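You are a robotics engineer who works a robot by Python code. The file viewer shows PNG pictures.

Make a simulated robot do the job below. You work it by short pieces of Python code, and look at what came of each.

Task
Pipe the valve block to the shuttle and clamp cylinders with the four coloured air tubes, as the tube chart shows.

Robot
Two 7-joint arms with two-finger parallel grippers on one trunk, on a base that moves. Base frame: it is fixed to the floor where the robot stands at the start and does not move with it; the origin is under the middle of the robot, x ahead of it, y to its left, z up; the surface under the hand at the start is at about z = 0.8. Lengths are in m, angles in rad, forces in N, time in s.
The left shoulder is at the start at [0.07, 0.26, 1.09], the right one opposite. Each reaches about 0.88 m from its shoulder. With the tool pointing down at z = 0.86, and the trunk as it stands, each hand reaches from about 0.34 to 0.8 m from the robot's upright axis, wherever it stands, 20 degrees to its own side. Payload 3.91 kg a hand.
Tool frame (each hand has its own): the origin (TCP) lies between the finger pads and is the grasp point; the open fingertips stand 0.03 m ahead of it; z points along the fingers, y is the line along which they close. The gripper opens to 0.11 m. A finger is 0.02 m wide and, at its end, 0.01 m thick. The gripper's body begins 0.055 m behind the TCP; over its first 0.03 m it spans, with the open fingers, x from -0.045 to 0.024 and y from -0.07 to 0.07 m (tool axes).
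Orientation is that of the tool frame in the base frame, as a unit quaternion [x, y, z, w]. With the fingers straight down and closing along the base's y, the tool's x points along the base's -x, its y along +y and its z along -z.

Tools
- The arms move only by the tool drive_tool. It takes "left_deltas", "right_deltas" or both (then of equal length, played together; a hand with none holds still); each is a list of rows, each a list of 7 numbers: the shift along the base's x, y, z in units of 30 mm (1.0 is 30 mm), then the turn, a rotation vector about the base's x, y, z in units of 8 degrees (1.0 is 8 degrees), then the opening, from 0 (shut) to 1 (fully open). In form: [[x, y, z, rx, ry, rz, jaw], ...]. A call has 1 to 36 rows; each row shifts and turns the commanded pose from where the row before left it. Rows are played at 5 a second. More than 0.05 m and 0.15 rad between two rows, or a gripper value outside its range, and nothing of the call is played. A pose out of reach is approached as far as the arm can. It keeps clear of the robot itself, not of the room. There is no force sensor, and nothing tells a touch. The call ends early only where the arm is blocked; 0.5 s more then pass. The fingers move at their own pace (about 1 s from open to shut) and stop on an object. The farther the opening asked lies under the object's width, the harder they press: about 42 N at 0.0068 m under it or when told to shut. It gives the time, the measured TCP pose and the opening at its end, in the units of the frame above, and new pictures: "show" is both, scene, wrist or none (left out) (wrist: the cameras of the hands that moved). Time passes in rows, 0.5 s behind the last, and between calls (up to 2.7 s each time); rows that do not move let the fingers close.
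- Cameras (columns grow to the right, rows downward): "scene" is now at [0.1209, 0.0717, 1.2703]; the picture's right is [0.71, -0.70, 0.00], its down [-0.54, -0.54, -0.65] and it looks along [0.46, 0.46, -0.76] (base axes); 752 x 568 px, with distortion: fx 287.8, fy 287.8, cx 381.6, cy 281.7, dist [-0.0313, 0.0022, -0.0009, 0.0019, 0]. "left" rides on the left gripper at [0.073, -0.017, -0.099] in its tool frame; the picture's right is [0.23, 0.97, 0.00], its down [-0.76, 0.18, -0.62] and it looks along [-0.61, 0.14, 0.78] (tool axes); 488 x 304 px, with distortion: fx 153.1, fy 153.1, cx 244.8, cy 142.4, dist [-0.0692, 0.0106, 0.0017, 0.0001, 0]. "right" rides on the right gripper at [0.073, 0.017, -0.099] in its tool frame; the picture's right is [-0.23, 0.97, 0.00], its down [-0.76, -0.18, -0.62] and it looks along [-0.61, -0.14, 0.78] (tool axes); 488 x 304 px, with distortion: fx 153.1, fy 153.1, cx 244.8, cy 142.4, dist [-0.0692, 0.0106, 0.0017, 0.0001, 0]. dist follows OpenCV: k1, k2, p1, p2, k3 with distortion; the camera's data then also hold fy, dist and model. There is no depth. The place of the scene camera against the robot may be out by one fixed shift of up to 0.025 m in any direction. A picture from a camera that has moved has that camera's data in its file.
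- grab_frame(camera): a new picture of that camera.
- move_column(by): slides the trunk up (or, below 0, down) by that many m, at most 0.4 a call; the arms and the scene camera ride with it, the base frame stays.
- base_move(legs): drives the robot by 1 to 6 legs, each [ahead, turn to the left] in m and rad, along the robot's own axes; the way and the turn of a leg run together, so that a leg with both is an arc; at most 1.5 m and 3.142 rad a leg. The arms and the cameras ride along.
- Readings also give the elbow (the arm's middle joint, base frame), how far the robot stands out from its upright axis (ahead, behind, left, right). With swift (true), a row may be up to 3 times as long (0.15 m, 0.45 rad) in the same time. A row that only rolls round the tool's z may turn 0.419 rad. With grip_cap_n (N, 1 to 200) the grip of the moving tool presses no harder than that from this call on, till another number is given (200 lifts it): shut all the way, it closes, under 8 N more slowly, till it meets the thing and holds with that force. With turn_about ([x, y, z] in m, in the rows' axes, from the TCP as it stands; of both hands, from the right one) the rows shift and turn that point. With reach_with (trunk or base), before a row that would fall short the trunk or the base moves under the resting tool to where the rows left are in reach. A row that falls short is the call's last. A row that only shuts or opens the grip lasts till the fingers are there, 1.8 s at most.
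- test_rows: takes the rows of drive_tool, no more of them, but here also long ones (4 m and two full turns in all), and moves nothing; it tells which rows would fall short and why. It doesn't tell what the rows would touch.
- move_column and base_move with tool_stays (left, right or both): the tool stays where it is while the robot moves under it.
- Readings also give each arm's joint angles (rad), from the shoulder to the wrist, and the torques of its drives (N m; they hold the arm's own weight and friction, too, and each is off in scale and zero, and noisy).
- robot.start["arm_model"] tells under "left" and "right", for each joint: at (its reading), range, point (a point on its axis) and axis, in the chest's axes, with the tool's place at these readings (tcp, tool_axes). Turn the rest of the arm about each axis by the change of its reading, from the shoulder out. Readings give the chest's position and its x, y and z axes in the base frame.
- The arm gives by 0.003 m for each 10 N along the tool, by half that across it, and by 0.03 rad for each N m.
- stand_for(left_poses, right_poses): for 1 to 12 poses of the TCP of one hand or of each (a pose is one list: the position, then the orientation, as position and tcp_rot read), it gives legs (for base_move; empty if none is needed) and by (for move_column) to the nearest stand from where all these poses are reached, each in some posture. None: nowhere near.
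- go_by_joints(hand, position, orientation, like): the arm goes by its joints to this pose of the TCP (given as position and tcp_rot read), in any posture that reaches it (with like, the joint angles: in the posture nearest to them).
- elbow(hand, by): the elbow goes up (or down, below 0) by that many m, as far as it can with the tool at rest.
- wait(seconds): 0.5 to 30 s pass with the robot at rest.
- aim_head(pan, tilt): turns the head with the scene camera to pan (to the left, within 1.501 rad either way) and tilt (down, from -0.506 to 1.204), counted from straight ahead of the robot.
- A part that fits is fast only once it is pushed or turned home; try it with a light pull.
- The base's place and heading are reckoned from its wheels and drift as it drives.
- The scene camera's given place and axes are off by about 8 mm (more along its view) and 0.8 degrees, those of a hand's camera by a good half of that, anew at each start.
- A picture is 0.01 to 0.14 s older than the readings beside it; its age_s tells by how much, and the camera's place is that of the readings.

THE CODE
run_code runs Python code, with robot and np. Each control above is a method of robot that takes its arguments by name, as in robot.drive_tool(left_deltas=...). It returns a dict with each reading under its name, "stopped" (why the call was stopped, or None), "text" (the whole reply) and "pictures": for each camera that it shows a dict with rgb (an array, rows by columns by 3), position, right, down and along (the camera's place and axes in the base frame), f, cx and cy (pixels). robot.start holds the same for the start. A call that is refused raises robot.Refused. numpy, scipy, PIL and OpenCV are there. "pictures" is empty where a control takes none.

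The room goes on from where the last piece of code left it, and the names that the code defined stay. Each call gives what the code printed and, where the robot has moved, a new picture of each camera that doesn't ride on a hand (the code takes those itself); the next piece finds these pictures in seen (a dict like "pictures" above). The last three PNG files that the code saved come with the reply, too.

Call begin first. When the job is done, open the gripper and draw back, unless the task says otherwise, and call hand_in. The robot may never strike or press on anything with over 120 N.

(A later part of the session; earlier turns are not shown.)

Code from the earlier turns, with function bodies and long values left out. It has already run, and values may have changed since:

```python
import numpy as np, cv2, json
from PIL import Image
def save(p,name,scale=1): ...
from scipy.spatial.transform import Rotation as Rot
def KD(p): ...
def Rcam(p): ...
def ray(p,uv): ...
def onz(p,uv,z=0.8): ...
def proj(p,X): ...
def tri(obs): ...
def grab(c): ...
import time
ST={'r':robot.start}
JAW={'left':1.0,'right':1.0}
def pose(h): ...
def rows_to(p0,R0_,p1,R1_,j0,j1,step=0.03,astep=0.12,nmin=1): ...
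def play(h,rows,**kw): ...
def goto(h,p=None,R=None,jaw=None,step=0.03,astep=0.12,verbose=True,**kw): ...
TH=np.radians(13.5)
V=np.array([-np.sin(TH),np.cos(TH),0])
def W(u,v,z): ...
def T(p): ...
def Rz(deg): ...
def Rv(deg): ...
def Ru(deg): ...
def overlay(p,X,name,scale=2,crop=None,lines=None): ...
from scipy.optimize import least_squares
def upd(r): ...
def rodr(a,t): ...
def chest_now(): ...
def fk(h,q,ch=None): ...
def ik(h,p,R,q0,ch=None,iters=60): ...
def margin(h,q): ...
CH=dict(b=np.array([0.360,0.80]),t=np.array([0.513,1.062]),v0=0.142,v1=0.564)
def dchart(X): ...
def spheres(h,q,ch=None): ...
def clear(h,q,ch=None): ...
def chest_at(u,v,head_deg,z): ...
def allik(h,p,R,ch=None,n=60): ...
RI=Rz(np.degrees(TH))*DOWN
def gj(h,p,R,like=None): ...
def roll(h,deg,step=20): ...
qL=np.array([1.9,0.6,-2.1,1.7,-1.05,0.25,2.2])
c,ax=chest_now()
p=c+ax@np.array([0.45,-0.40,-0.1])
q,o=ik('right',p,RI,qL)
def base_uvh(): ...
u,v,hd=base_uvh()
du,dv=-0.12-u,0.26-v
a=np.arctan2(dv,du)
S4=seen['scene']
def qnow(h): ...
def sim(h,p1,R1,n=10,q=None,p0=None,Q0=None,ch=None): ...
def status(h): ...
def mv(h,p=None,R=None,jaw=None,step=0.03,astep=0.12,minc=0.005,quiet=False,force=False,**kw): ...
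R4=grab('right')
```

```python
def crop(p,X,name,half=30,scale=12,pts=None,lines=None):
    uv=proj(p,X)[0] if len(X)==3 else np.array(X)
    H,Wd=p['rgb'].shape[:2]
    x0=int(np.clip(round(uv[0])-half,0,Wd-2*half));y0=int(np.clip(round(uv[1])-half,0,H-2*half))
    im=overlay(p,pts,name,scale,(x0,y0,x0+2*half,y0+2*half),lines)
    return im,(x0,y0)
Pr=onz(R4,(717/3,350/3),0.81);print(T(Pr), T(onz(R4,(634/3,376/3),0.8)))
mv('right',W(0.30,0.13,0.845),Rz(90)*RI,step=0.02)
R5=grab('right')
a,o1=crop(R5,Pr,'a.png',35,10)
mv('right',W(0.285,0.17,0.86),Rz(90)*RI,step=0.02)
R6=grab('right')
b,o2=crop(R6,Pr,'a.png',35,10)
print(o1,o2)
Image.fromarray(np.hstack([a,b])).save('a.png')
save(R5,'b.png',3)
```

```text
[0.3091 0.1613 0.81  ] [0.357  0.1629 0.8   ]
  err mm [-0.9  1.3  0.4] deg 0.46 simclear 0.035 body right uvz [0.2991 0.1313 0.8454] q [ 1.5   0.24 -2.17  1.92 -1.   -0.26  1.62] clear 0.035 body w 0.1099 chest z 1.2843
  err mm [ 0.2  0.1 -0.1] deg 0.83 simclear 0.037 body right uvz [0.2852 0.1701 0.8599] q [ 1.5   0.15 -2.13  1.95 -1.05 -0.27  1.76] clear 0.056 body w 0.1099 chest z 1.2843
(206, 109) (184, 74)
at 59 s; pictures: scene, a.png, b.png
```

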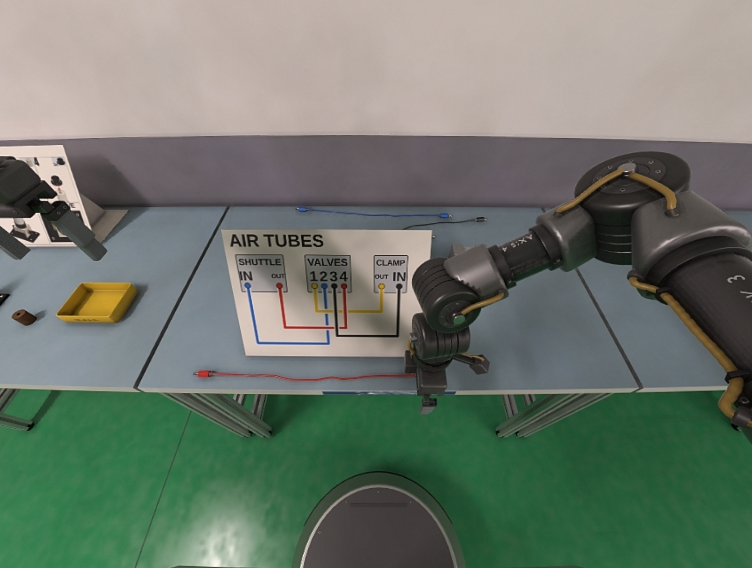

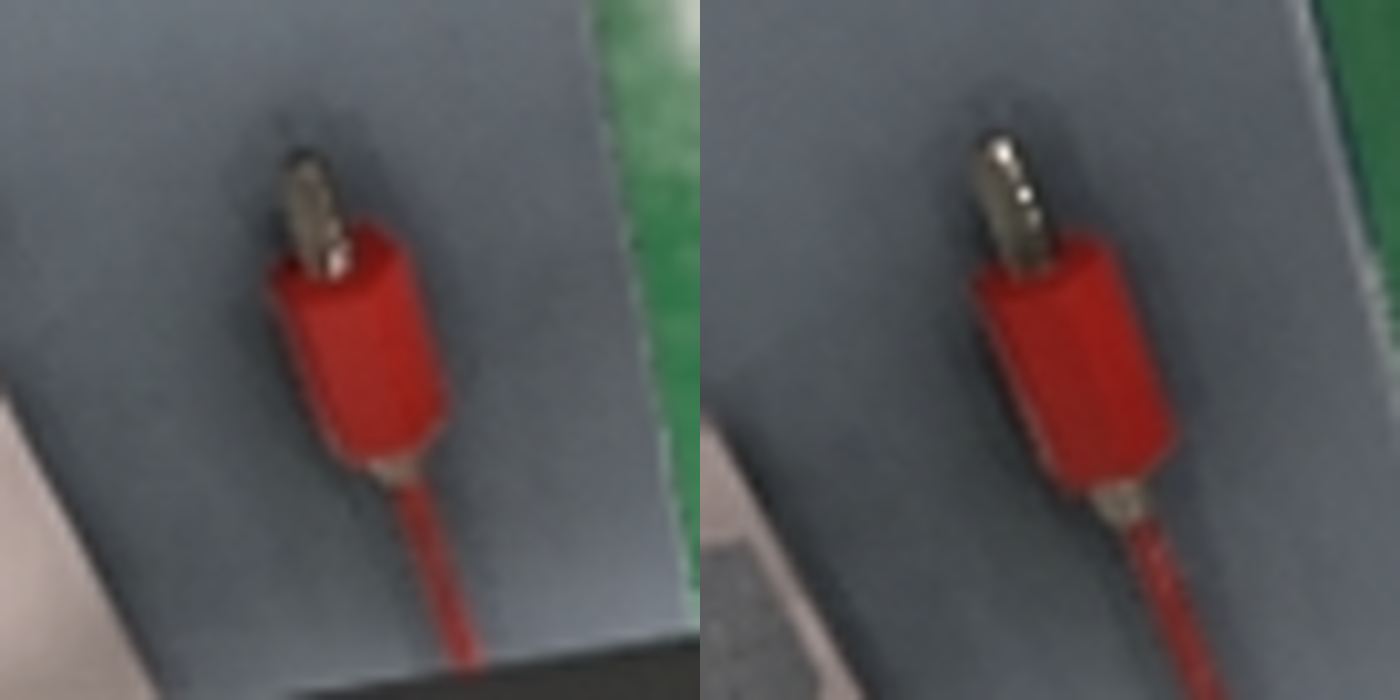

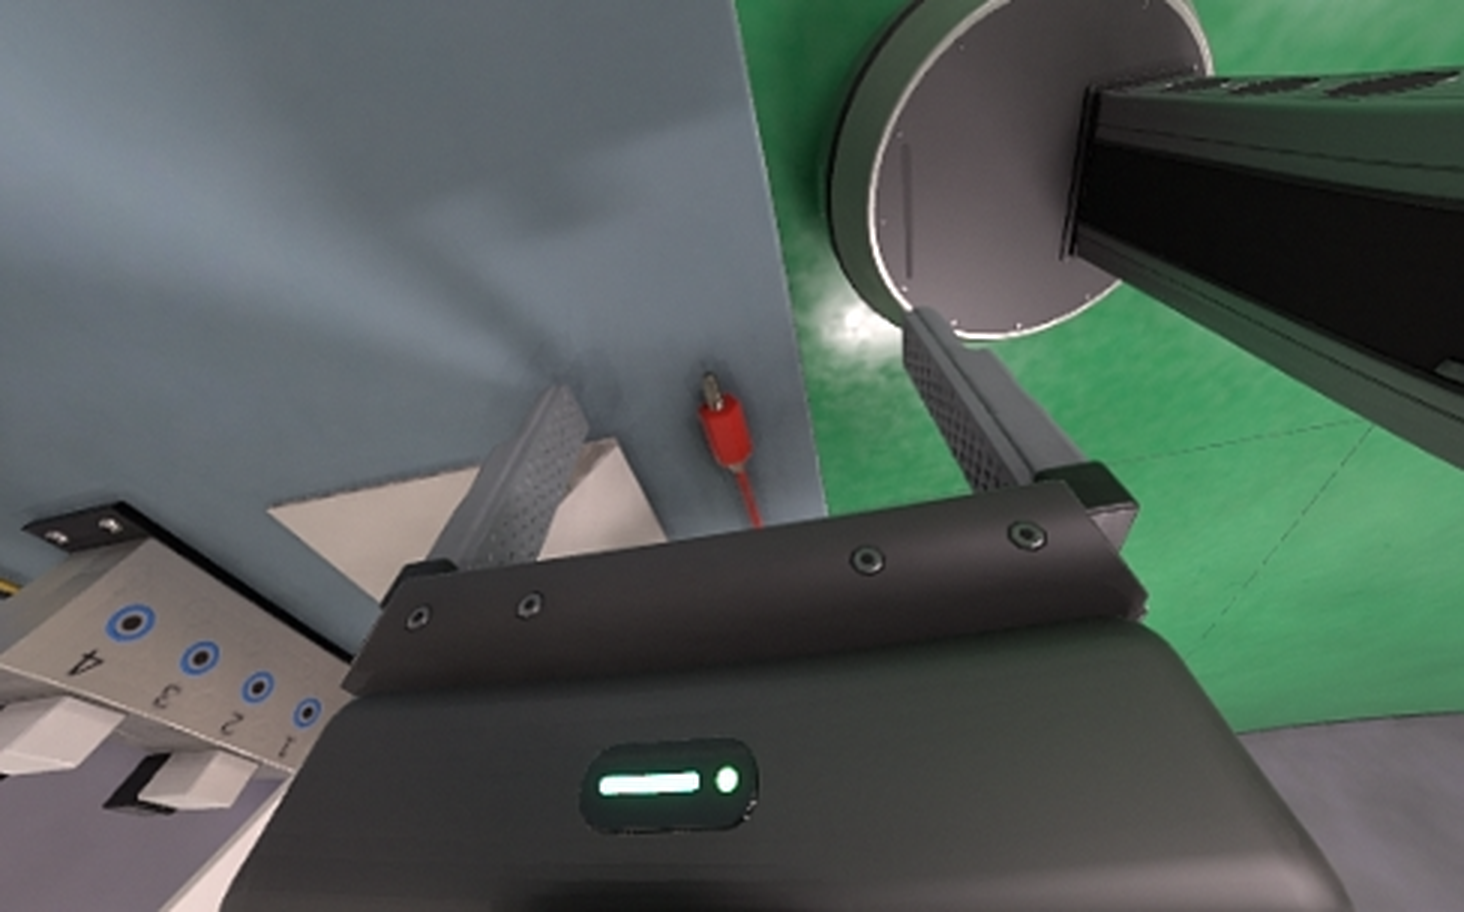

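```python
CH.update(b=np.array([0.357,0.80]),t=np.array([0.510,1.062]),v0=0.161,v1=0.584)
# nominal camera-in-tool
def nominal(h):
    s=1 if h=='left' else -1
    return
CAMN={}
for h in ['left','right']:
    p=grab(h);tp,Q=pose(h)
    CAMN[h]=(Q.inv().apply(np.array(p['position'])-tp),Q.inv()*Rot.from_matrix(Rcam(p)))
    print(h,CAMN[h][0],CAMN[h][1].as_matrix().T)
def fakecam(h,tp,Q):
    M=(Q*CAMN[h][1]).as_matrix()
    return dict(position=tp+Q.apply(CAMN[h][0]),right=M[:,0],down=M[:,1],along=M[:,2],f=153.1,fy=153.1,cx=244.8,cy=142.4,dist=np.array([-0.0692,0.0106,0.0017,0.0001,0]))
def chartpt(a,b): # a along v 0..1 , b up 0..1
    c=CH['b']+(CH['t']-CH['b'])*b;return W(c[0],CH['v0']+(CH['v1']-CH['v0'])*a,c[1])
GRID=np.array([chartpt(a,b) for a in np.linspace(.08,.92,8) for b in np.linspace(.15,.9,6)])
NCH=W(-np.cos(np.radians(30)),0,np.sin(np.radians(30)))
def vis(h,tp,Q):
    c=fakecam(h,tp,Q);d=GRID-c['position'];dist=np.linalg.norm(d,axis=1);Xc=d@Rcam(c)
    uv=proj(c,GRID);lim=(190-(uv[:,0]-130)*0.13) if h=='right' else (155+(uv[:,0]-130)*0.13)
    m=(Xc[:,2]>0.45*dist)&(uv[:,0]>8)&(uv[:,0]<480)&(uv[:,1]>6)&(uv[:,1]<lim-8)&(-(d@NCH)/dist>0.45)&(dist<0.38)
    return m.sum()
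def gen_views(h,n,yawr,vr,seed):
    rg=np.random.default_rng(seed);out=[];q=qnow(h);p0,Q0=pose(h);tries=0
    yaws=np.linspace(yawr[0],yawr[1],n)
    for yw in yaws:
        for tries in range(300):
            p=W(rg.uniform(0.27,0.44),rg.uniform(*vr),rg.uniform(0.92,1.12))
            Q=Ru(rg.uniform(-30,30))*Rv(rg.uniform(-45,15))*Rz(yw)*RI
            if vis(h,p,Q)<16: continue
            q1,ok=ik(h,p,Q,q,iters=25)
            if not ok or margin(h,q1).min()<0.15 or clear(h,q1)[0]<0.04 or dchart(p+Q.apply([0,0,.03]))[0]<0.08: continue
            ok,w,mm,q1=sim(h,p,Q,8,q,p0,Q0)
            if ok and w[0]>0.035 and mm>0.05:
                out.append((p,Q));q=q1;p0,Q0=p,Q;break
    return out
mv('right',W(0.29,0.12,1.0),Rz(80)*RI)
vw=gen_views('right',18,(110,5),(0.05,0.36),1);print(len(vw))
for p,Q in vw: print(T(p),np.round((Q*RI.inv()).as_rotvec(degrees=True)),vis('right',p,Q))
```

```text
left [ 0.0734 -0.0178 -0.0987] [[ 0.2292  0.9734  0.    ]
 [-0.76    0.179  -0.6248]
 [-0.6082  0.1432  0.7808]]
right [ 0.0734  0.0198 -0.0993] [[-0.2253  0.9743  0.0002]
 [-0.7634 -0.1764 -0.6214]
 [-0.6054 -0.1402  0.7835]]
  err mm [1.  0.2 2.3] deg 0.34 simclear 0.059 body right uvz [0.291  0.1202 1.0023] q [ 1.83  0.32 -2.    2.23 -1.15 -0.01  2.02] clear 0.125 body w 0.1099 chest z 1.2831
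18
[0.2839 0.3151 1.0923] [  7. -31. 104.] 19
[0.2956 0.1995 1.0989] [-11.  -5. 104.] 17
[0.2742 0.2588 1.1038] [23. -5. 98.] 21
[0.3812 0.1837 1.0935] [10. -1. 92.] 19
[0.3281 0.2185 0.9593] [ 12. -43.  73.] 26
[0.3232 0.2288 1.1143] [17. -5. 79.] 22
[0.3991 0.2351 1.1035] [  5. -19.  71.] 27
[0.3363 0.3522 1.0451] [  7. -18.  65.] 34
[0.3216 0.3597 0.9724] [ 18. -15.  58.] 23
[0.2828 0.3485 1.028 ] [ 13. -17.  52.] 32
[0.4073 0.2939 1.1031] [10. -5. 48.] 33
[0.351  0.2482 0.9968] [ 26. -24.  35.] 27
[0.3914 0.3489 1.0726] [13. -3. 36.] 39
[0.3317 0.3236 0.9615] [ 4.  2. 30.] 17
[0.3438 0.32   0.9967] [-0. 11. 23.] 19
[0.3656 0.3308 1.0923] [24. 13. 19.] 29
[0.3846 0.0998 1.0374] [24. 13. 13.] 16
[0.4262 0.0564 1.012 ] [11.  2.  5.] 16
at 60 s; pictures: scene
```

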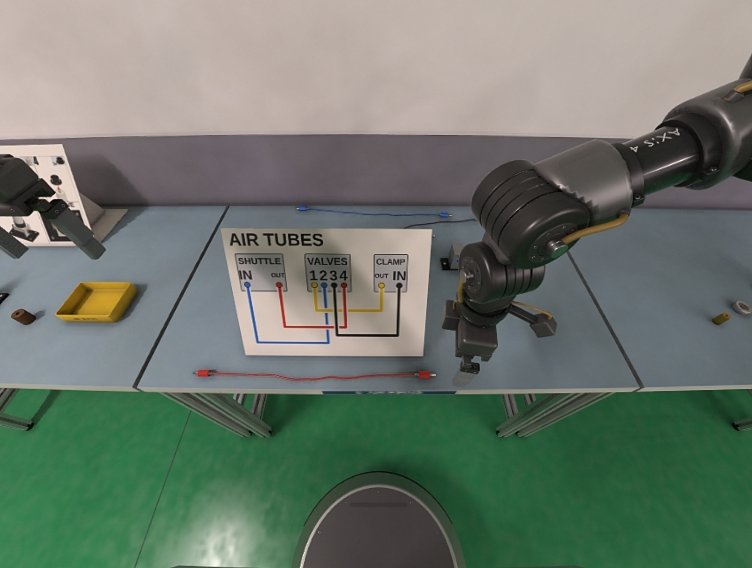

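```python
def grab(c):
    r=robot.grab_frame(camera=c);p=r['pictures'][c]
    if 'left_position' in r: ST['r']=r
    p['rd']={k:v for k,v in ST['r'].items() if k not in('pictures','text')};p['cam']=c
    return p
r=robot.grab_frame(camera='right');print(r.keys())
def run_views(h,vw,store):
    for p,Q in vw:
        try: mv(h,p,Q,quiet=True,minc=0.02)
        except Exception as e: print('skip',e);continue
        e0=pose(h)[0]
        upd(robot.wait(seconds=0.5))
        g=grab(h);store.append(g);tp,Qm=pose(h)
        print(np.round((tp-p)*1000,1),np.round((tp-e0)*1000,1),np.round(Qm.inv().apply(np.array(g['position'])-tp)*1000,1),round(clear(h,qnow(h))[0],3))
VR=[];run_views('right',vw,VR)
def sheet(ps,name,cols=4):
    ims=[np.asarray(p['rgb']).astype(np.uint8) for p in ps]
    while len(ims)%cols: ims.append(np.zeros_like(ims[0]))
    Image.fromarray(np.vstack([np.hstack(ims[i:i+cols]) for i in range(0,len(ims),cols)])).save(name)
sheet(VR,'a.png')
```

```text
dict_keys(['stopped', 'text', 'taken', 'pictures'])
[ 1.2 -0.1 -3.5] [-0.2  0.2 -0.3] [ 72.5  17.7 -99.7] 0.2
[-3.1 -1.3  2.2] [0.2 0.  0.1] [ 74.   18.2 -98.4] 0.185
[ 0.7  0.5 -1.7] [-0.2  0.3  0. ] [ 74.6  18.7 -97.5] 0.17
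[-0.9  0.7  1.1] [-0.2  0.   0.1] [ 74.6  17.8 -99.7] 0.097
[ 2.5 -0.2 -0.9] [ 0.   0.  -0.1] [ 73.8  17.5 -99.4] 0.105
[-2.4  1.   0.3] [ 0.2 -0.2  0.5] [ 72.7  16.5 -99.6] 0.149
[-1.4 -1.5 -1.9] [-0.4  0.1  0.2] [ 73.8  15.8 -99.6] 0.117
[ 0.6  1.4 -0.3] [ 0.2  0.2 -0.3] [  73.1   17.4 -100.2] 0.123
[ 2.4 -1.4  3.3] [ 0.  -0.1  0.1] [ 74.5  18.2 -97.5] 0.087
[ 1.5  1.9 -1.6] [ 0.2  0.  -0.3] [ 74.6  17.9 -99.4] 0.158
[-1.8  0.5  0.4] [ 0.5  0.2 -0.1] [ 74.5  18.3 -99.4] 0.101
[ 1.3 -2.1  0.9] [ 1.5  0.6 -0.1] [  73.8   18.4 -101.1] 0.093
[-1.8  1.1 -0.6] [-0.5  0.   0.6] [ 74.5  15.6 -98. ] 0.085
[-0.5 -0.9  1.8] [ 0.2  0.2 -0.2] [ 73.   17.4 -97.1] 0.078
[-0.3  0.1 -1.1] [ 0.1  0.  -0.3] [ 73.3  17.3 -98. ] 0.075
[1.8 1.1 1.2] [ 0.2 -0.4 -0.2] [ 74.5  17.  -99.8] 0.097
[-1.3 -2.2  0.3] [ 0.7 -1.3 -0.5] [ 74.3  18.6 -98.2] 0.108
[ 0.9  1.8 -1.5] [-0.1  0.2 -0.1] [  75.4   17.3 -100.1] 0.076
at 96 s; pictures: scene, a.png
```

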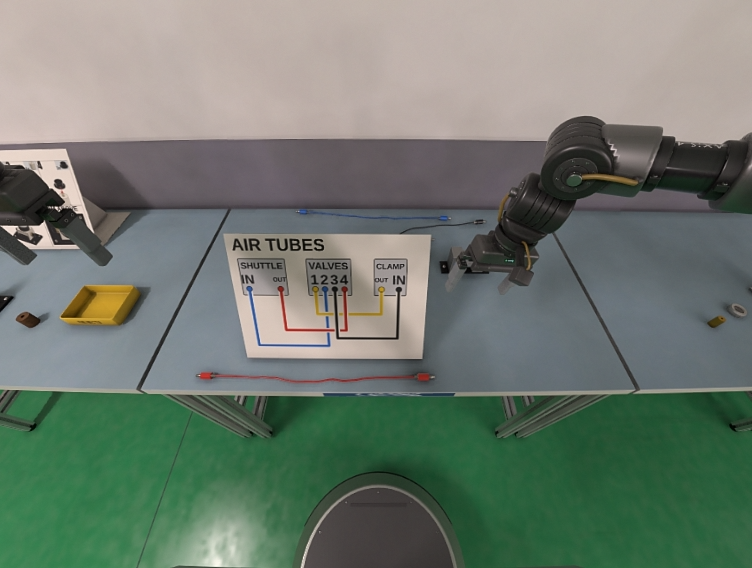

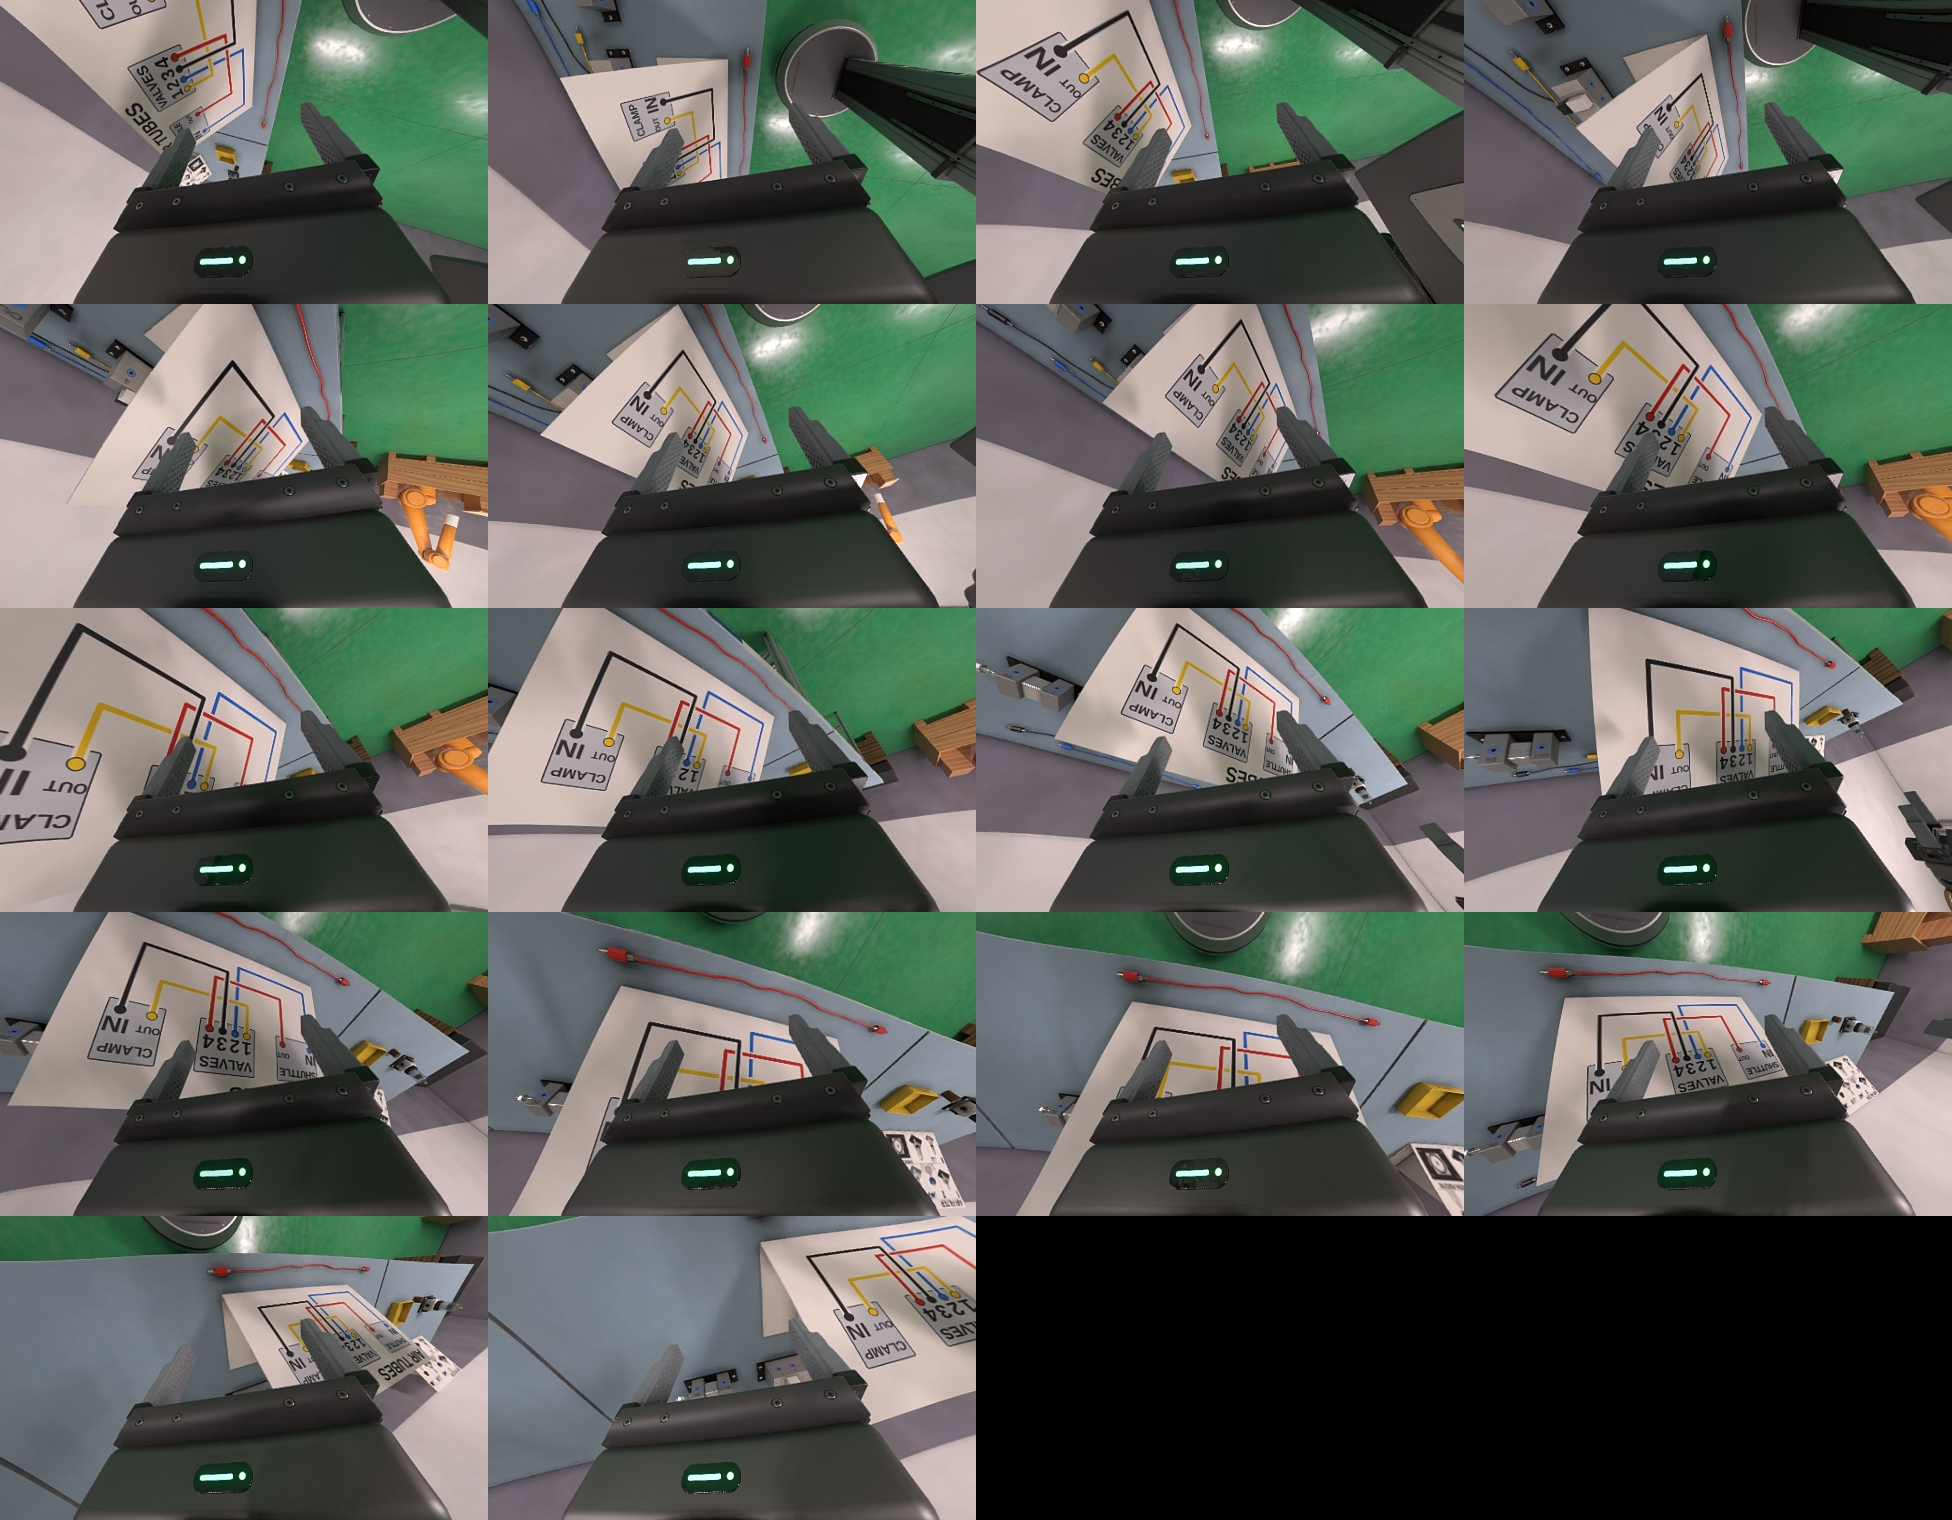

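```python
mv('right',W(0.40,-0.15,1.08),Rz(30)*RI)
mv('left',W(0.33,0.62,1.12),Rz(-30)*RI)
vwl=gen_views('left',18,(-5,-110),(0.30,0.62),2);print(len(vwl))
VL=[];run_views('left',vwl,VL)
sheet(VL,'a.png')
```

```text
err mm [-0.2 -1.5  0.1] deg 0.24 simclear 0.093 body right uvz [ 0.3998 -0.1515  1.0801] q [ 2.03  0.89 -2.12  1.77 -1.34  0.24  1.87] clear 0.274 body w 0.1099 chest z 1.289
  err mm [-1.4  3.2 -1. ] deg 0.29 simclear 0.181 body left uvz [0.3286 0.6232 1.119 ] q [ 2.3   0.86 -2.29  2.14 -1.22  0.3   2.22] clear 0.183 body w 0.1101 chest z 1.2892
18
[ 0.6 -1.2  0.1] [-0.2  0.1  0. ] [ 71.6 -17.  -97.8] 0.148
[-0.4 -0.5  0.6] [ 0.1  0.1 -0.2] [ 71.4 -17.5 -98.2] 0.145
[ 0.2 -0.2 -0.8] [0.3 0.  0.1] [  70.3  -16.3 -100.1] 0.098
[-0.4  0.4 -0.5] [ 0.  -0.4 -0.4] [ 70.9 -15.5 -98.5] 0.069
[ 5.6 -0.   0.6] [0.2 0.  0.2] [ 74.3 -14.9 -98.7] 0.123
[-4.3 -0.9  0.8] [-0.4 -2.2  1.3] [ 71.7 -15.5 -98.3] 0.143
[ 0.4  1.9 -0.5] [ 0.3  1.2 -0.7] [ 71.8 -16.8 -98.9] 0.092
[ 2.5 -1.5  0.5] [-1.2  0.  -0.3] [ 72.8 -15.9 -99.9] 0.105
[ 1.1  1.4 -0.8] [ 0.1 -0.1  0. ] [ 73.4 -16.4 -99. ] 0.077
[-1.4 -1.5 -1.1] [ 0.   0.3 -0.5] [  72.2  -14.8 -100.8] 0.105
[-2.1  0.8  0.8] [ 0.2 -0.4  0.1] [ 72.4 -15.7 -98.1] 0.144
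[ 0.7  1.8 -1.8] [-0.1  0.2 -0.1] [  70.2  -16.9 -100.5] 0.119
[-2.2 -2.7  2.9] [-0.2  0.5  0.3] [ 74.3 -14.5 -98.7] 0.159
[-2.1  1.4 -1.7] [0.  0.4 0.3] [ 73.3 -15.  -98.5] 0.115
[ 2.1 -0.  -0.5] [ 0.  -0.1  0. ] [  73.   -14.5 -100.9] 0.089
[ 0.2 -2.2  1.7] [ 0.3 -1.1  0.2] [  72.9  -14.6 -100. ] 0.075
[ 2.1 -0.5 -2.3] [ 0.3  0.2 -0.5] [ 73.6 -15.4 -99.9] 0.147
[-0.6  0.4  0.8] [-0.2  0.2  0.7] [ 73.6 -13.2 -99.3] 0.109
at 138 s; pictures: scene, a.png
```

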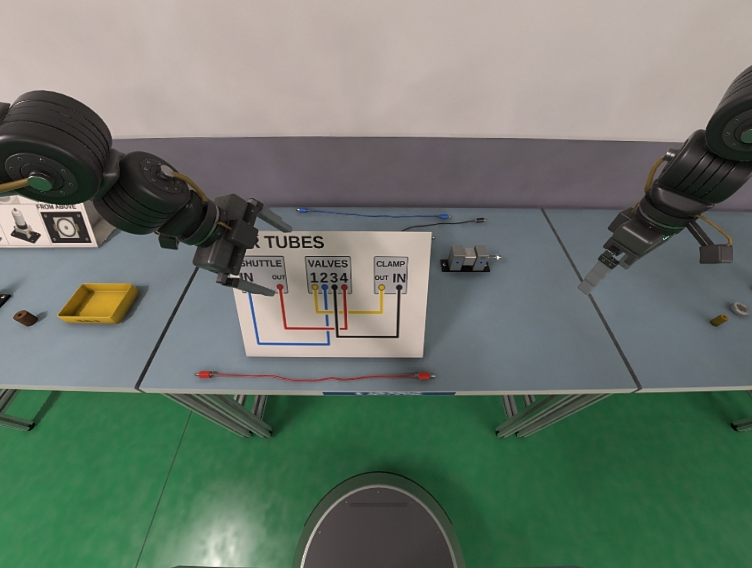

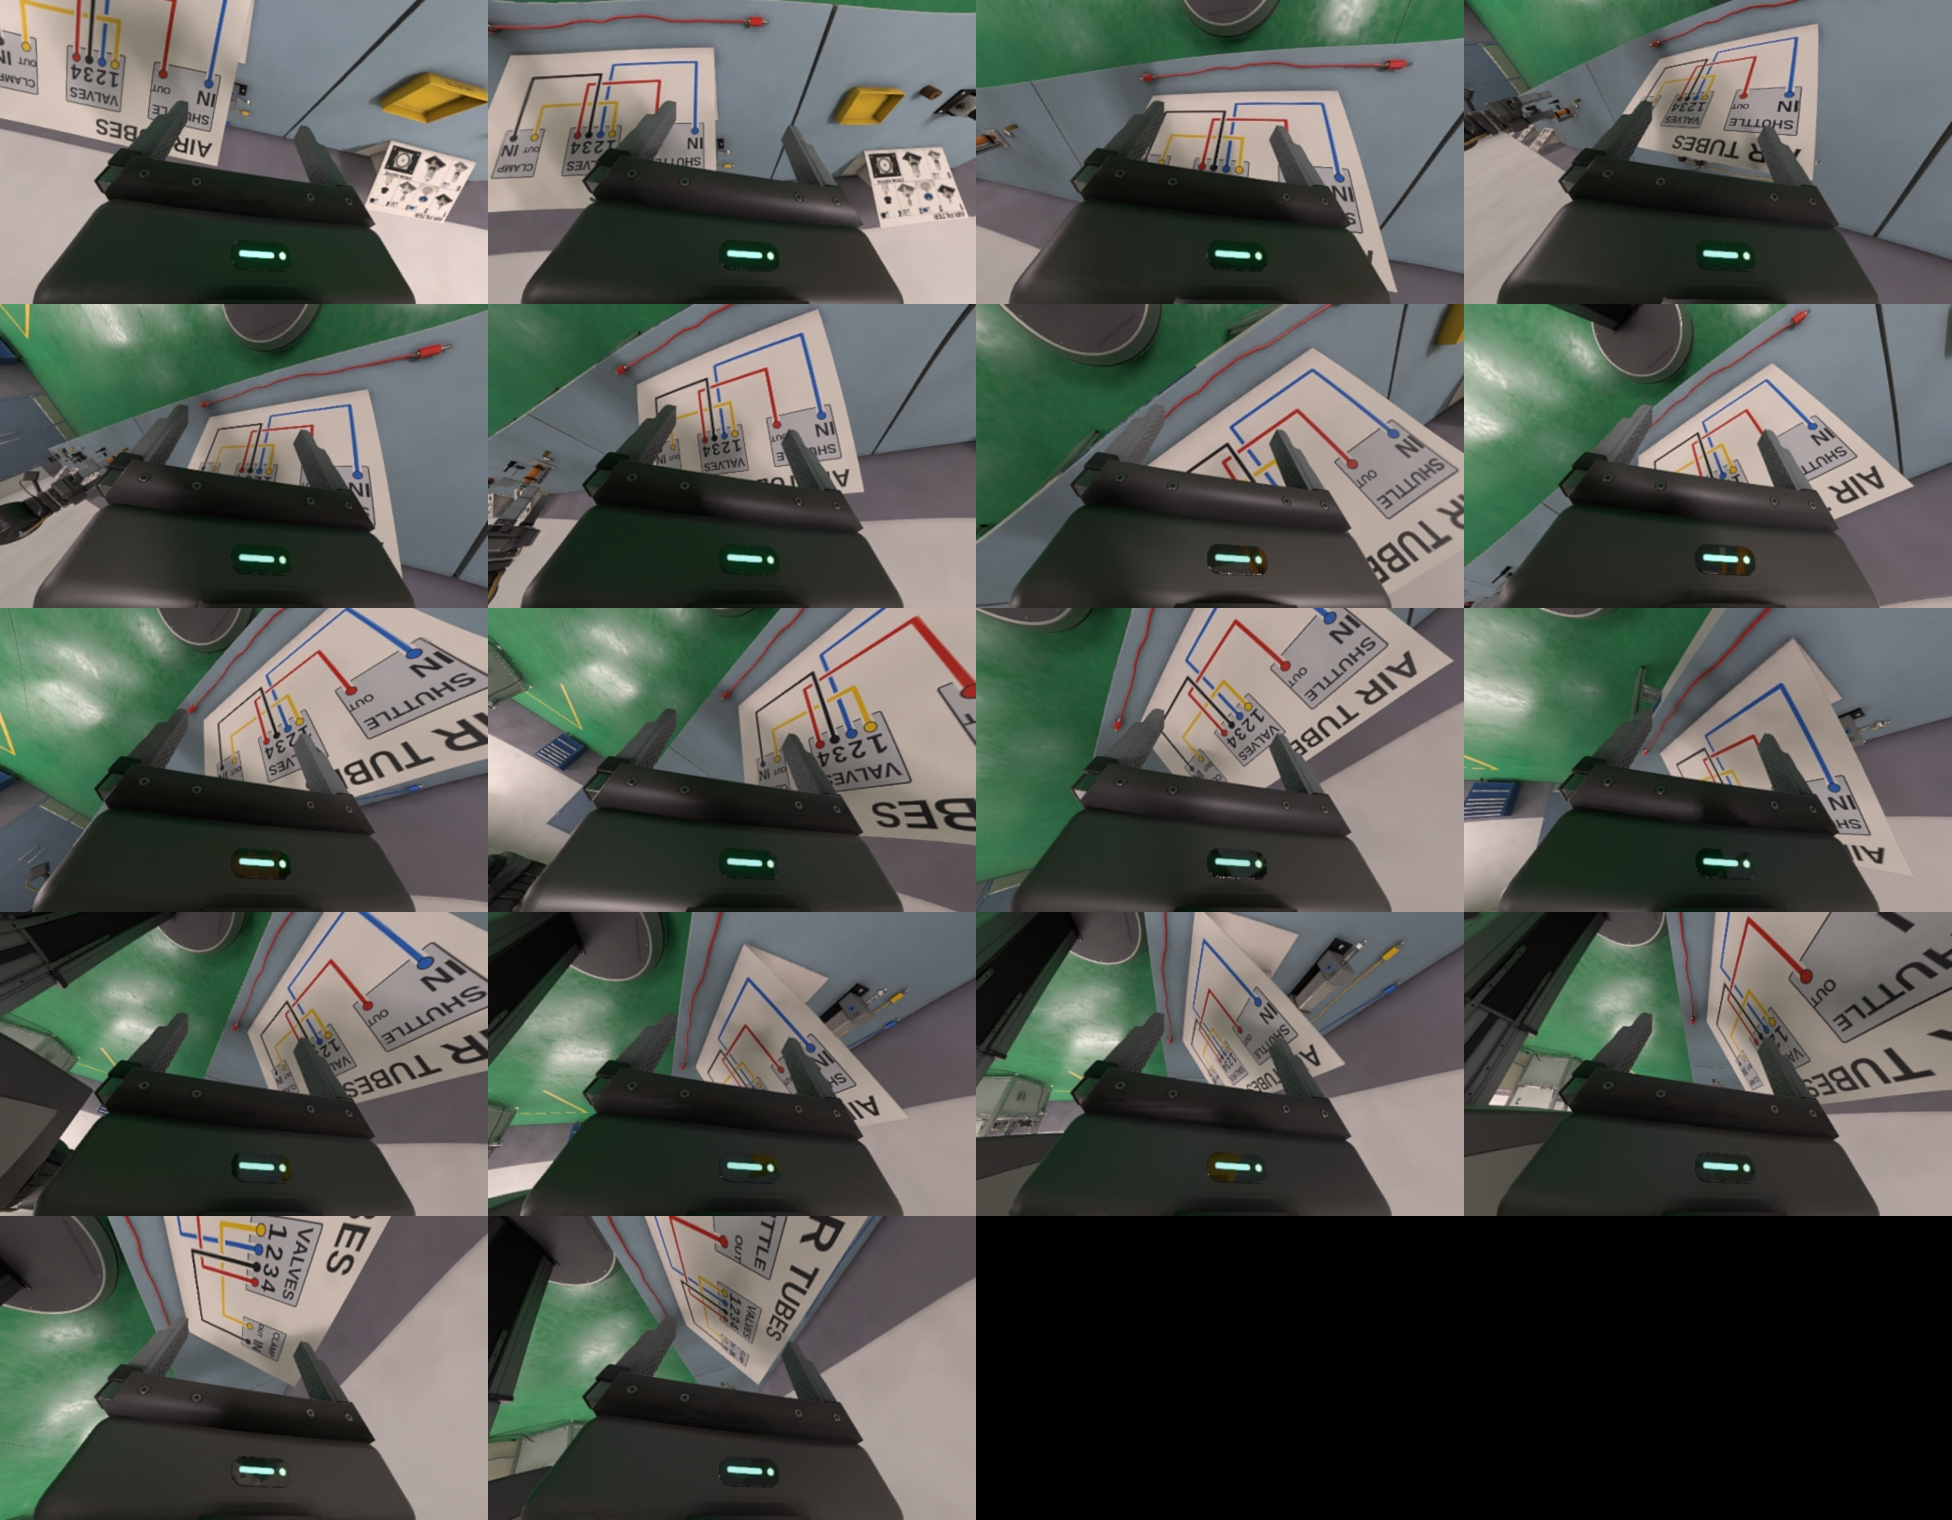

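```python
mv('left',W(0.38,0.66,1.12),Rz(-50)*RI)
def gmask(h):
    m=np.zeros((304,488),np.uint8)
    if h=='right':
        P=[(60,304),(108,232),(110,220),(128,185),(140,178),(183,122),(200,136),(186,182),(315,163),(297,122),(298,98),(315,99),(336,114),(356,150),(374,152),(386,168),(388,205),(425,245),(460,304)]
    else:
        P=[(28,304),(40,275),(100,198),(90,180),(112,146),(130,142),(152,110),(178,96),(192,100),(191,124),(172,158),(305,176),(289,136),(300,121),(312,126),(352,182),(380,222),(400,250),(422,304)]
    cv2.fillPoly(m,[np.array(P)],255);return m
GM={h:gmask(h) for h in ['left','right']}
PL=dict(o=chartpt(1,1),ex=-V,ey=(chartpt(1,0)-chartpt(1,1))/np.linalg.norm(chartpt(1,0)-chartpt(1,1)))
RES=0.001;PAD=40;TW,THh=423+2*PAD,303+2*PAD
def planepts(xy,PL=PL):
    xy=np.asarray(xy,float);return PL['o']+((xy[...,0:1]-PAD)*PL['ex']+(xy[...,1:2]-PAD)*PL['ey'])*RES
def fproj(pos,Rm,X,p):
    Xc=(X-pos)@Rm;x=Xc[...,0]/Xc[...,2];y=Xc[...,1]/Xc[...,2];r2=x*x+y*y;k1,k2,p1,p2,k3=p['dist']
    f=1+k1*r2+k2*r2*r2
    return np.stack([p['f']*(x*f+2*p1*x*y+p2*(r2+2*x*x))+p['cx'],p['f']*(y*f+p1*(r2+2*y*y)+2*p2*x*y)+p['cy']],-1)
gx,gy=np.meshgrid(np.arange(TW),np.arange(THh));GXY=np.stack([gx,gy],-1)
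def rectify(p,pos,Rm,PL=PL):
    X=planepts(GXY,PL);uv=fproj(pos,Rm,X,p).astype(np.float32)
    im=cv2.remap(np.asarray(p['rgb']).astype(np.float32),uv[...,0],uv[...,1],cv2.INTER_CUBIC)
    m=255-GM[p['cam']] if p.get('cam') in GM else np.full(p['rgb'].shape[:2],255,np.uint8)
    mk=(cv2.remap(m,uv[...,0],uv[...,1],cv2.INTER_NEAREST)>0)&(((X-pos)@Rm)[...,2]>0.02)
    return im,mk,uv
ims=[rectify(p,np.array(p['position']),Rcam(p)) for p in [S4,VR[12],VR[9],VR[10],VL[0],VL[1],VL[6],VL[10]]]
ims=[np.clip(a*m[...,None],0,255).astype(np.uint8) for a,m,_ in ims]
Image.fromarray(np.vstack([np.hstack(ims[:4]),np.hstack(ims[4:])])).save('a.png')
```

```text
err mm [-1.1 -0.1 -1.1] deg 0.18 simclear 0.112 body left uvz [0.3789 0.6599 1.1189] q [ 2.19  0.87 -2.21  1.87 -1.32  0.33  1.62] clear 0.158 body w 0.1101 chest z 1.2885
at 140 s; pictures: scene
```

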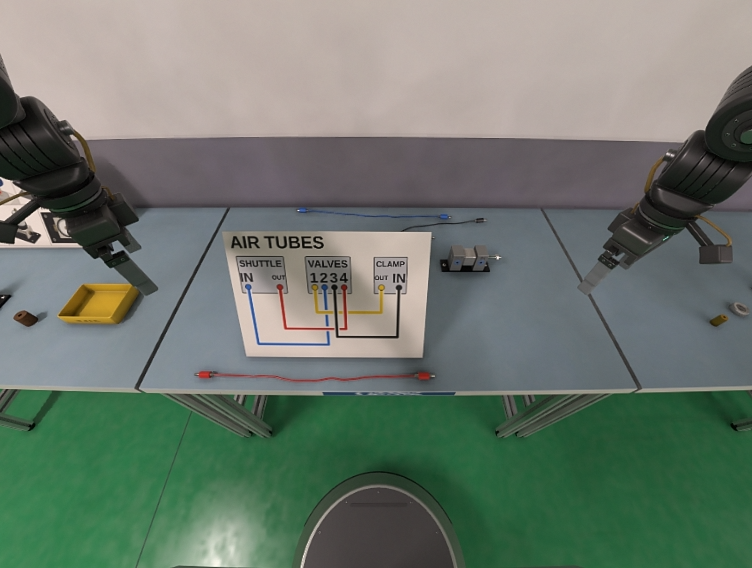

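View /workdir/runs/start0/a.png

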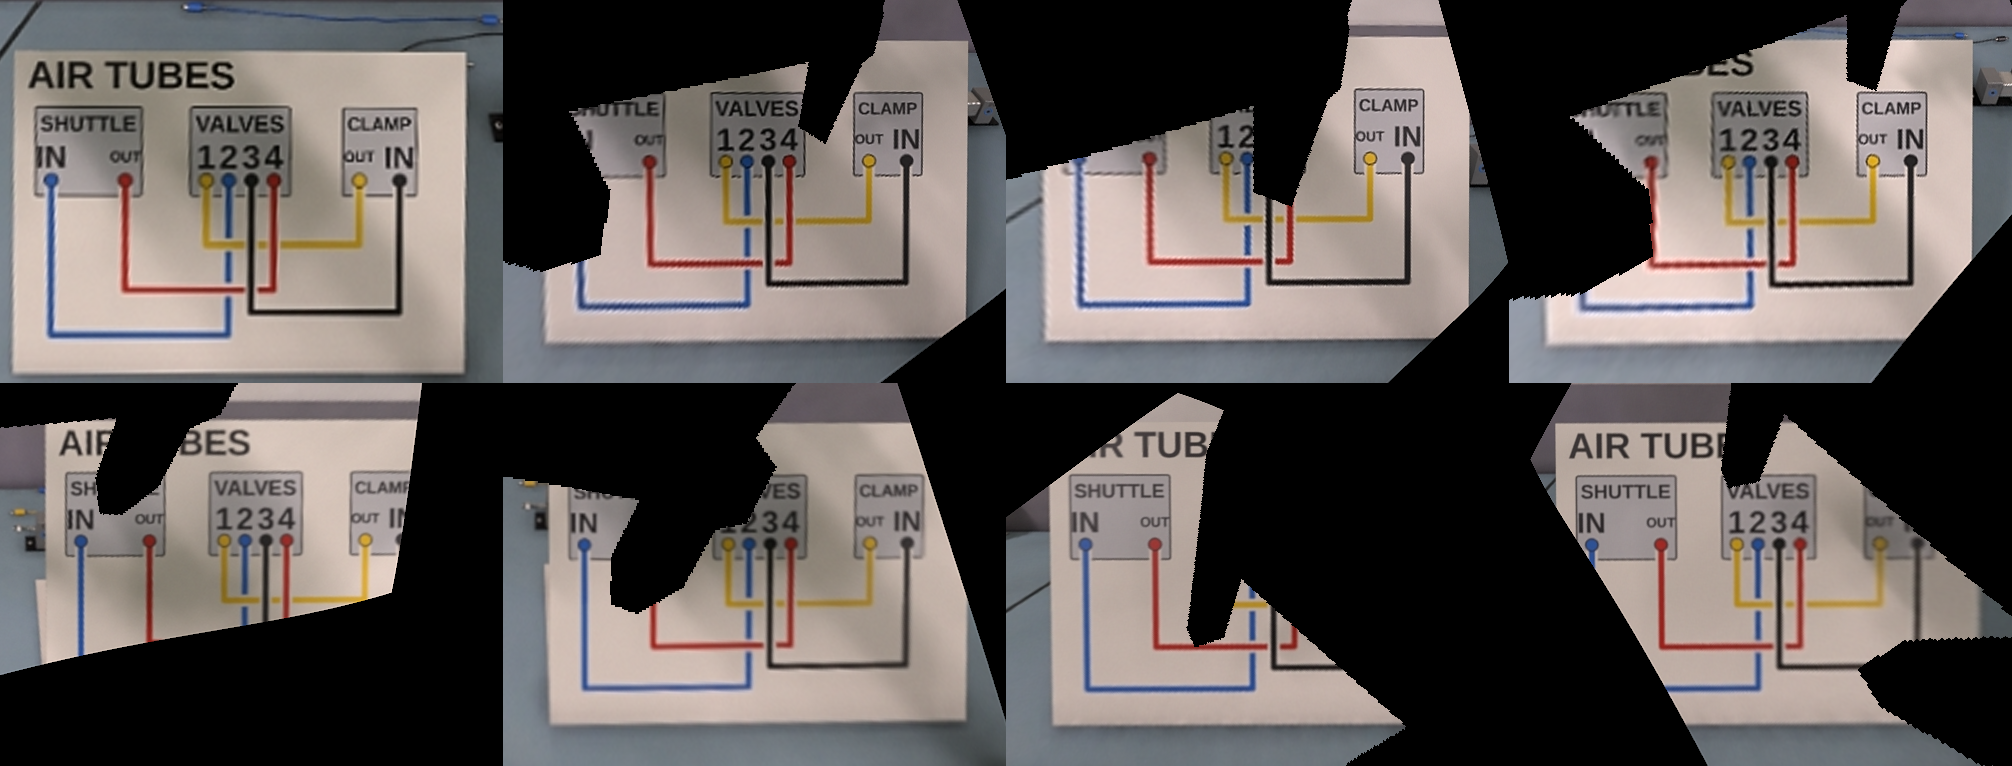

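```python
from scipy.sparse import lil_matrix
a,m,_=rectify(S4,np.array(S4['position']),Rcam(S4))
Hm=cv2.getPerspectiveTransform(np.float32([(15,51),(465,52),(465,374),(13,373)]),np.float32([(PAD+2,PAD),(PAD+423,PAD),(PAD+423,PAD+301),(PAD+2,PAD+301)]))
REF=cv2.warpPerspective(a,Hm,(TW,THh))
def feat(im,mk=None):
    g=np.log(np.clip(im,8,255)).astype(np.float32)
    return cv2.GaussianBlur(g,(0,0),1.2)
FP=cv2.goodFeaturesToTrack(cv2.GaussianBlur(REF.min(2),(0,0),2),90,0.03,17,blockSize=9).reshape(-1,2)
FP=np.array([f for f in FP if PAD+18<f[0]<PAD+405 and PAD+18<f[1]<PAD+285]).round().astype(int);print(len(FP))
def match(ref,im,mk,hs=14,sr=10,thr=0.85):
    out={}
    for i,(x,y) in enumerate(FP):
        if not mk[y-hs-3:y+hs+4,x-hs-3:x+hs+4].all(): continue
        t=ref[y-hs:y+hs+1,x-hs:x+hs+1];s=im[y-hs-sr:y+hs+sr+1,x-hs-sr:x+hs+sr+1]
        c=cv2.matchTemplate(s,t,cv2.TM_CCOEFF_NORMED);j,k=np.unravel_index(c.argmax(),c.shape)
        if c[j,k]<thr or j in(0,2*sr) or k in(0,2*sr):continue
        g=np.array([c[j,k+1]-c[j,k-1],c[j+1,k]-c[j-1,k]])/2
        xy=(c[j+1,k+1]+c[j-1,k-1]-c[j+1,k-1]-c[j-1,k+1])/4
        Hs=np.array([[c[j,k+1]+c[j,k-1]-2*c[j,k],xy],[xy,c[j+1,k]+c[j-1,k]-2*c[j,k]]])
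        if np.linalg.eigvalsh(Hs).max()>-0.004:continue
        d=-np.linalg.solve(Hs,g)
        if np.abs(d).max()>1:continue
        out[i]=np.array([x+k-sr+d[0],y+j-sr+d[1]])
    return out
ALL=VR+VL
est=[(np.array(p['position']),Rot.from_matrix(Rcam(p)).as_matrix()) for p in ALL]
PT=planepts(FP)
def pnp(p,pos,Rm,X,uv,w=1e-3):
    f=lambda x:np.r_[(fproj(pos+x[:3]*1e-3,Rot.from_rotvec(x[3:]*1e-2).as_matrix()@Rm,X,p)-uv).ravel(),x*w]
    s=least_squares(f,np.zeros(6),loss='soft_l1',f_scale=0.4);x=s.x
    return pos+x[:3]*1e-3,Rot.from_rotvec(x[3:]*1e-2).as_matrix()@Rm,np.sqrt(np.mean(s.fun[:-6]**2))
ref=feat(REF)
for it in range(3):
    OBS=[];acc=np.zeros((THh,TW,3));wacc=np.zeros((THh,TW,1))
    for k,p in enumerate(ALL):
        im,mk,_=rectify(p,*est[k]);mt=match(ref,feat(im),mk,sr=10 if it==0 else 4)
        ids=np.array(sorted(mt));
        if len(ids)<4: OBS.append(None);continue
        uv=fproj(*est[k],planepts(np.array([mt[i] for i in ids])),p)
        pos,Rm,rms=pnp(p,*est[k],PT[ids],uv,0.02);est[k]=(pos,Rm);OBS.append((ids,uv))
        if it==2:print(k,len(ids),round(rms,2),np.round(Rm.T@(pos-p['position'])*1000,1),np.round(Rot.from_matrix(Rcam(p).T@Rm).as_rotvec(degrees=True),2))
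```

```text
67
0 37 0.07 [-5.2 -4.8 -1.7] [ 0.09 -0.08  0.6 ]
1 22 0.08 [-7.8 -2.1 -1.1] [0.11 0.25 0.39]
2 42 0.07 [-8.  -0.1 -3.9] [0.15 0.14 0.52]
3 21 0.13 [-5.9  0.4  1.5] [ 0.3  -0.08  0.58]
4 19 0.07 [-2.  -3.2  2.4] [ 0.47 -0.02  0.58]
5 40 0.06 [-4.9 -1.   0.2] [0.32 0.08 0.53]
6 46 0.07 [-2.7 -0.5  3.1] [ 0.36 -0.06  0.67]
7 37 0.11 [-2.2 -1.1  1.3] [ 0.29 -0.11  0.49]
8 15 0.11 [-1.5  1.1  1.8] [ 0.56 -0.22  0.64]
9 29 0.09 [-0.1 -0.3  2. ] [ 0.3  -0.16  0.3 ]
10 45 0.06 [-1.6  1.9  2.4] [ 0.47 -0.03  0.45]
11 26 0.07 [-0.1 -1.5  3.9] [ 0.66 -0.18  0.5 ]
12 44 0.07 [2.4 2.7 1.5] [ 0.42 -0.29  0.33]
13 5 0.04 [1.2 2.3 0. ] [0.23 0.07 0.19]
14 6 0.03 [2.3 4.9 1.1] [0.69 0.28 0.16]
15 30 0.06 [2.9 3.5 2. ] [ 0.59 -0.26  0.43]
16 38 0.1 [3.6 4.3 3.6] [ 0.62 -0.37  0.51]
17 37 0.08 [6.7 2.9 3.6] [ 0.74 -0.58  0.24]
18 37 0.12 [ 5.1  0.8 -1.3] [ 0.45 -0.06  0.2 ]
19 37 0.11 [5.5 2.9 0.4] [ 0.41 -0.22  0.25]
20 12 0.08 [ 4.8  1.5 -1.3] [ 0.19 -0.12  0.1 ]
21 45 0.11 [ 5.6  3.9 -3.7] [ 0.24 -0.04  0.18]
22 15 0.14 [ 4.6  3.5 -3. ] [ 0.21 -0.17 -0.01]
23 28 0.11 [ 5.1 -0.8 -1.4] [ 0.3  -0.07  0.04]
24 20 0.11 [ 4.4 -0.3  0.1] [ 0.46 -0.18  0.1 ]
25 18 0.07 [ 5.6  1.3 -1.3] [0.23 0.05 0.  ]
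26 38 0.1 [ 6.4  1.3 -2.9] [ 0.32 -0.08 -0.02]
27 26 0.14 [ 5.3 -1.5 -3.7] [0.21 0.22 0.15]
28 45 0.11 [ 5.2 -2.3 -2.3] [ 0.38 -0.24  0.02]
30 37 0.08 [ 4.7 -2.2 -5.8] [0.12 0.01 0.19]
34 37 0.11 [ 3.4 -5.1 -4.2] [ 0.48 -0.08  0.11]
at 140 s; pictures: none, as the robot has not moved
```

```python
KS=[k for k in range(len(ALL)) if OBS[k] is not None and len(OBS[k][0])>=12]
def srcpose(p,src):
    h=p['cam']
    if src=='cam': return np.array(p['position']),Rot.from_matrix(Rcam(p)).as_matrix()
    if src=='tcp': tp=np.array(p['rd'][h+'_position']);Q=Rot.from_quat(p['rd'][h+'_tcp_rot'])
    if src=='fk':
        _,_,tp,Rt=fk(h,p['rd'][h+'_joint angles'],(np.array(p['rd']['chest position']),np.array(p['rd']['chest axes']).T));Q=Rot.from_matrix(Rt)
    return tp+Q.apply(CAMN[h][0]),(Q*CAMN[h][1]).as_matrix()
nP=len(FP);EZ=np.cross(PL['ex'],PL['ey'])
def BA(src,sp=1.0,sa=0.1):
    SP=[srcpose(ALL[k],src) for k in KS]
    def unpack(x):
        he={'right':x[:6],'left':x[6:12]};pl=x[12:15];d=x[15:15+2*nP].reshape(-1,2);vs=x[15+2*nP:].reshape(-1,6)
        xy=(FP-np.array([TW/2,THh/2]))/200
        X=PT+(d[:,:1]*PL['ex']+d[:,1:]*PL['ey']+(pl[0]+xy[:,:1]*pl[1]+xy[:,1:]*pl[2])*EZ)*1e-3
        return he,X,vs,d
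    def camof(j,he,vs):
        h=he[ALL[KS[j]]['cam']];pos,Rm=SP[j]
        return pos+Rm@h[:3]*1e-3+vs[j,:3]*1e-3,cv2.Rodrigues(np.radians(vs[j,3:]))[0]@Rm@cv2.Rodrigues(np.radians(h[3:]))[0]
    def f(x):
        he,X,vs,d=unpack(x);r=[]
        for j,k in enumerate(KS):
            ids,uv=OBS[k];r.append(((fproj(*camof(j,he,vs),X[ids],ALL[k])-uv)/0.1).ravel())
        r.append((vs/np.array([sp]*3+[sa]*3)).ravel());r.append(d.ravel()/100)
        return np.concatenate(r)
    s=least_squares(f,np.zeros(15+2*nP+6*len(KS)),loss='soft_l1',f_scale=2,max_nfev=12)
    he,X,vs,d=unpack(s.x)
    cov=np.linalg.inv(s.jac.T@s.jac)
    print(src,'cost',round(s.cost,1),'view rms',np.sqrt((vs**2).mean(0)));print(he);print('sd',np.sqrt(np.diag(cov))[:12])
    return he,X,vs,[camof(j,he,vs) for j in range(len(KS))]
t0=time.time()
res={s:BA(s) for s in ['cam','tcp']}
print(time.time()-t0)
```

```text
cam cost 419.2 view rms [1.2515 1.1657 1.085  0.0619 0.0611 0.0685]
{'right': array([ 2.5   , -0.7789, -2.4619,  0.2301, -0.3416,  0.3253]), 'left': array([ 2.3066, -0.8371, -5.7529,  0.211 , -0.1015,  0.1856])}
sd [0.5177 0.6121 0.7985 0.0477 0.0533 0.0605 0.6117 0.6399 0.7817 0.0508 0.0579 0.0586]
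tcp cost 5939.4 view rms [0.0802 0.1213 0.0823 0.3769 0.3364 0.3154]
{'right': array([-0.3246, -0.0781,  0.2583,  0.2476, -0.6411,  0.357 ]), 'left': array([ 0.8147,  0.231 , -0.9935,  0.2439,  0.814 ,  0.267 ])}
sd [0.4614 0.6173 0.7649 0.0843 0.0872 0.089  0.5551 0.6331 0.7219 0.1009 0.103  0.0903]
47.8795268535614
at 140 s; pictures: none, as the robot has not moved
```

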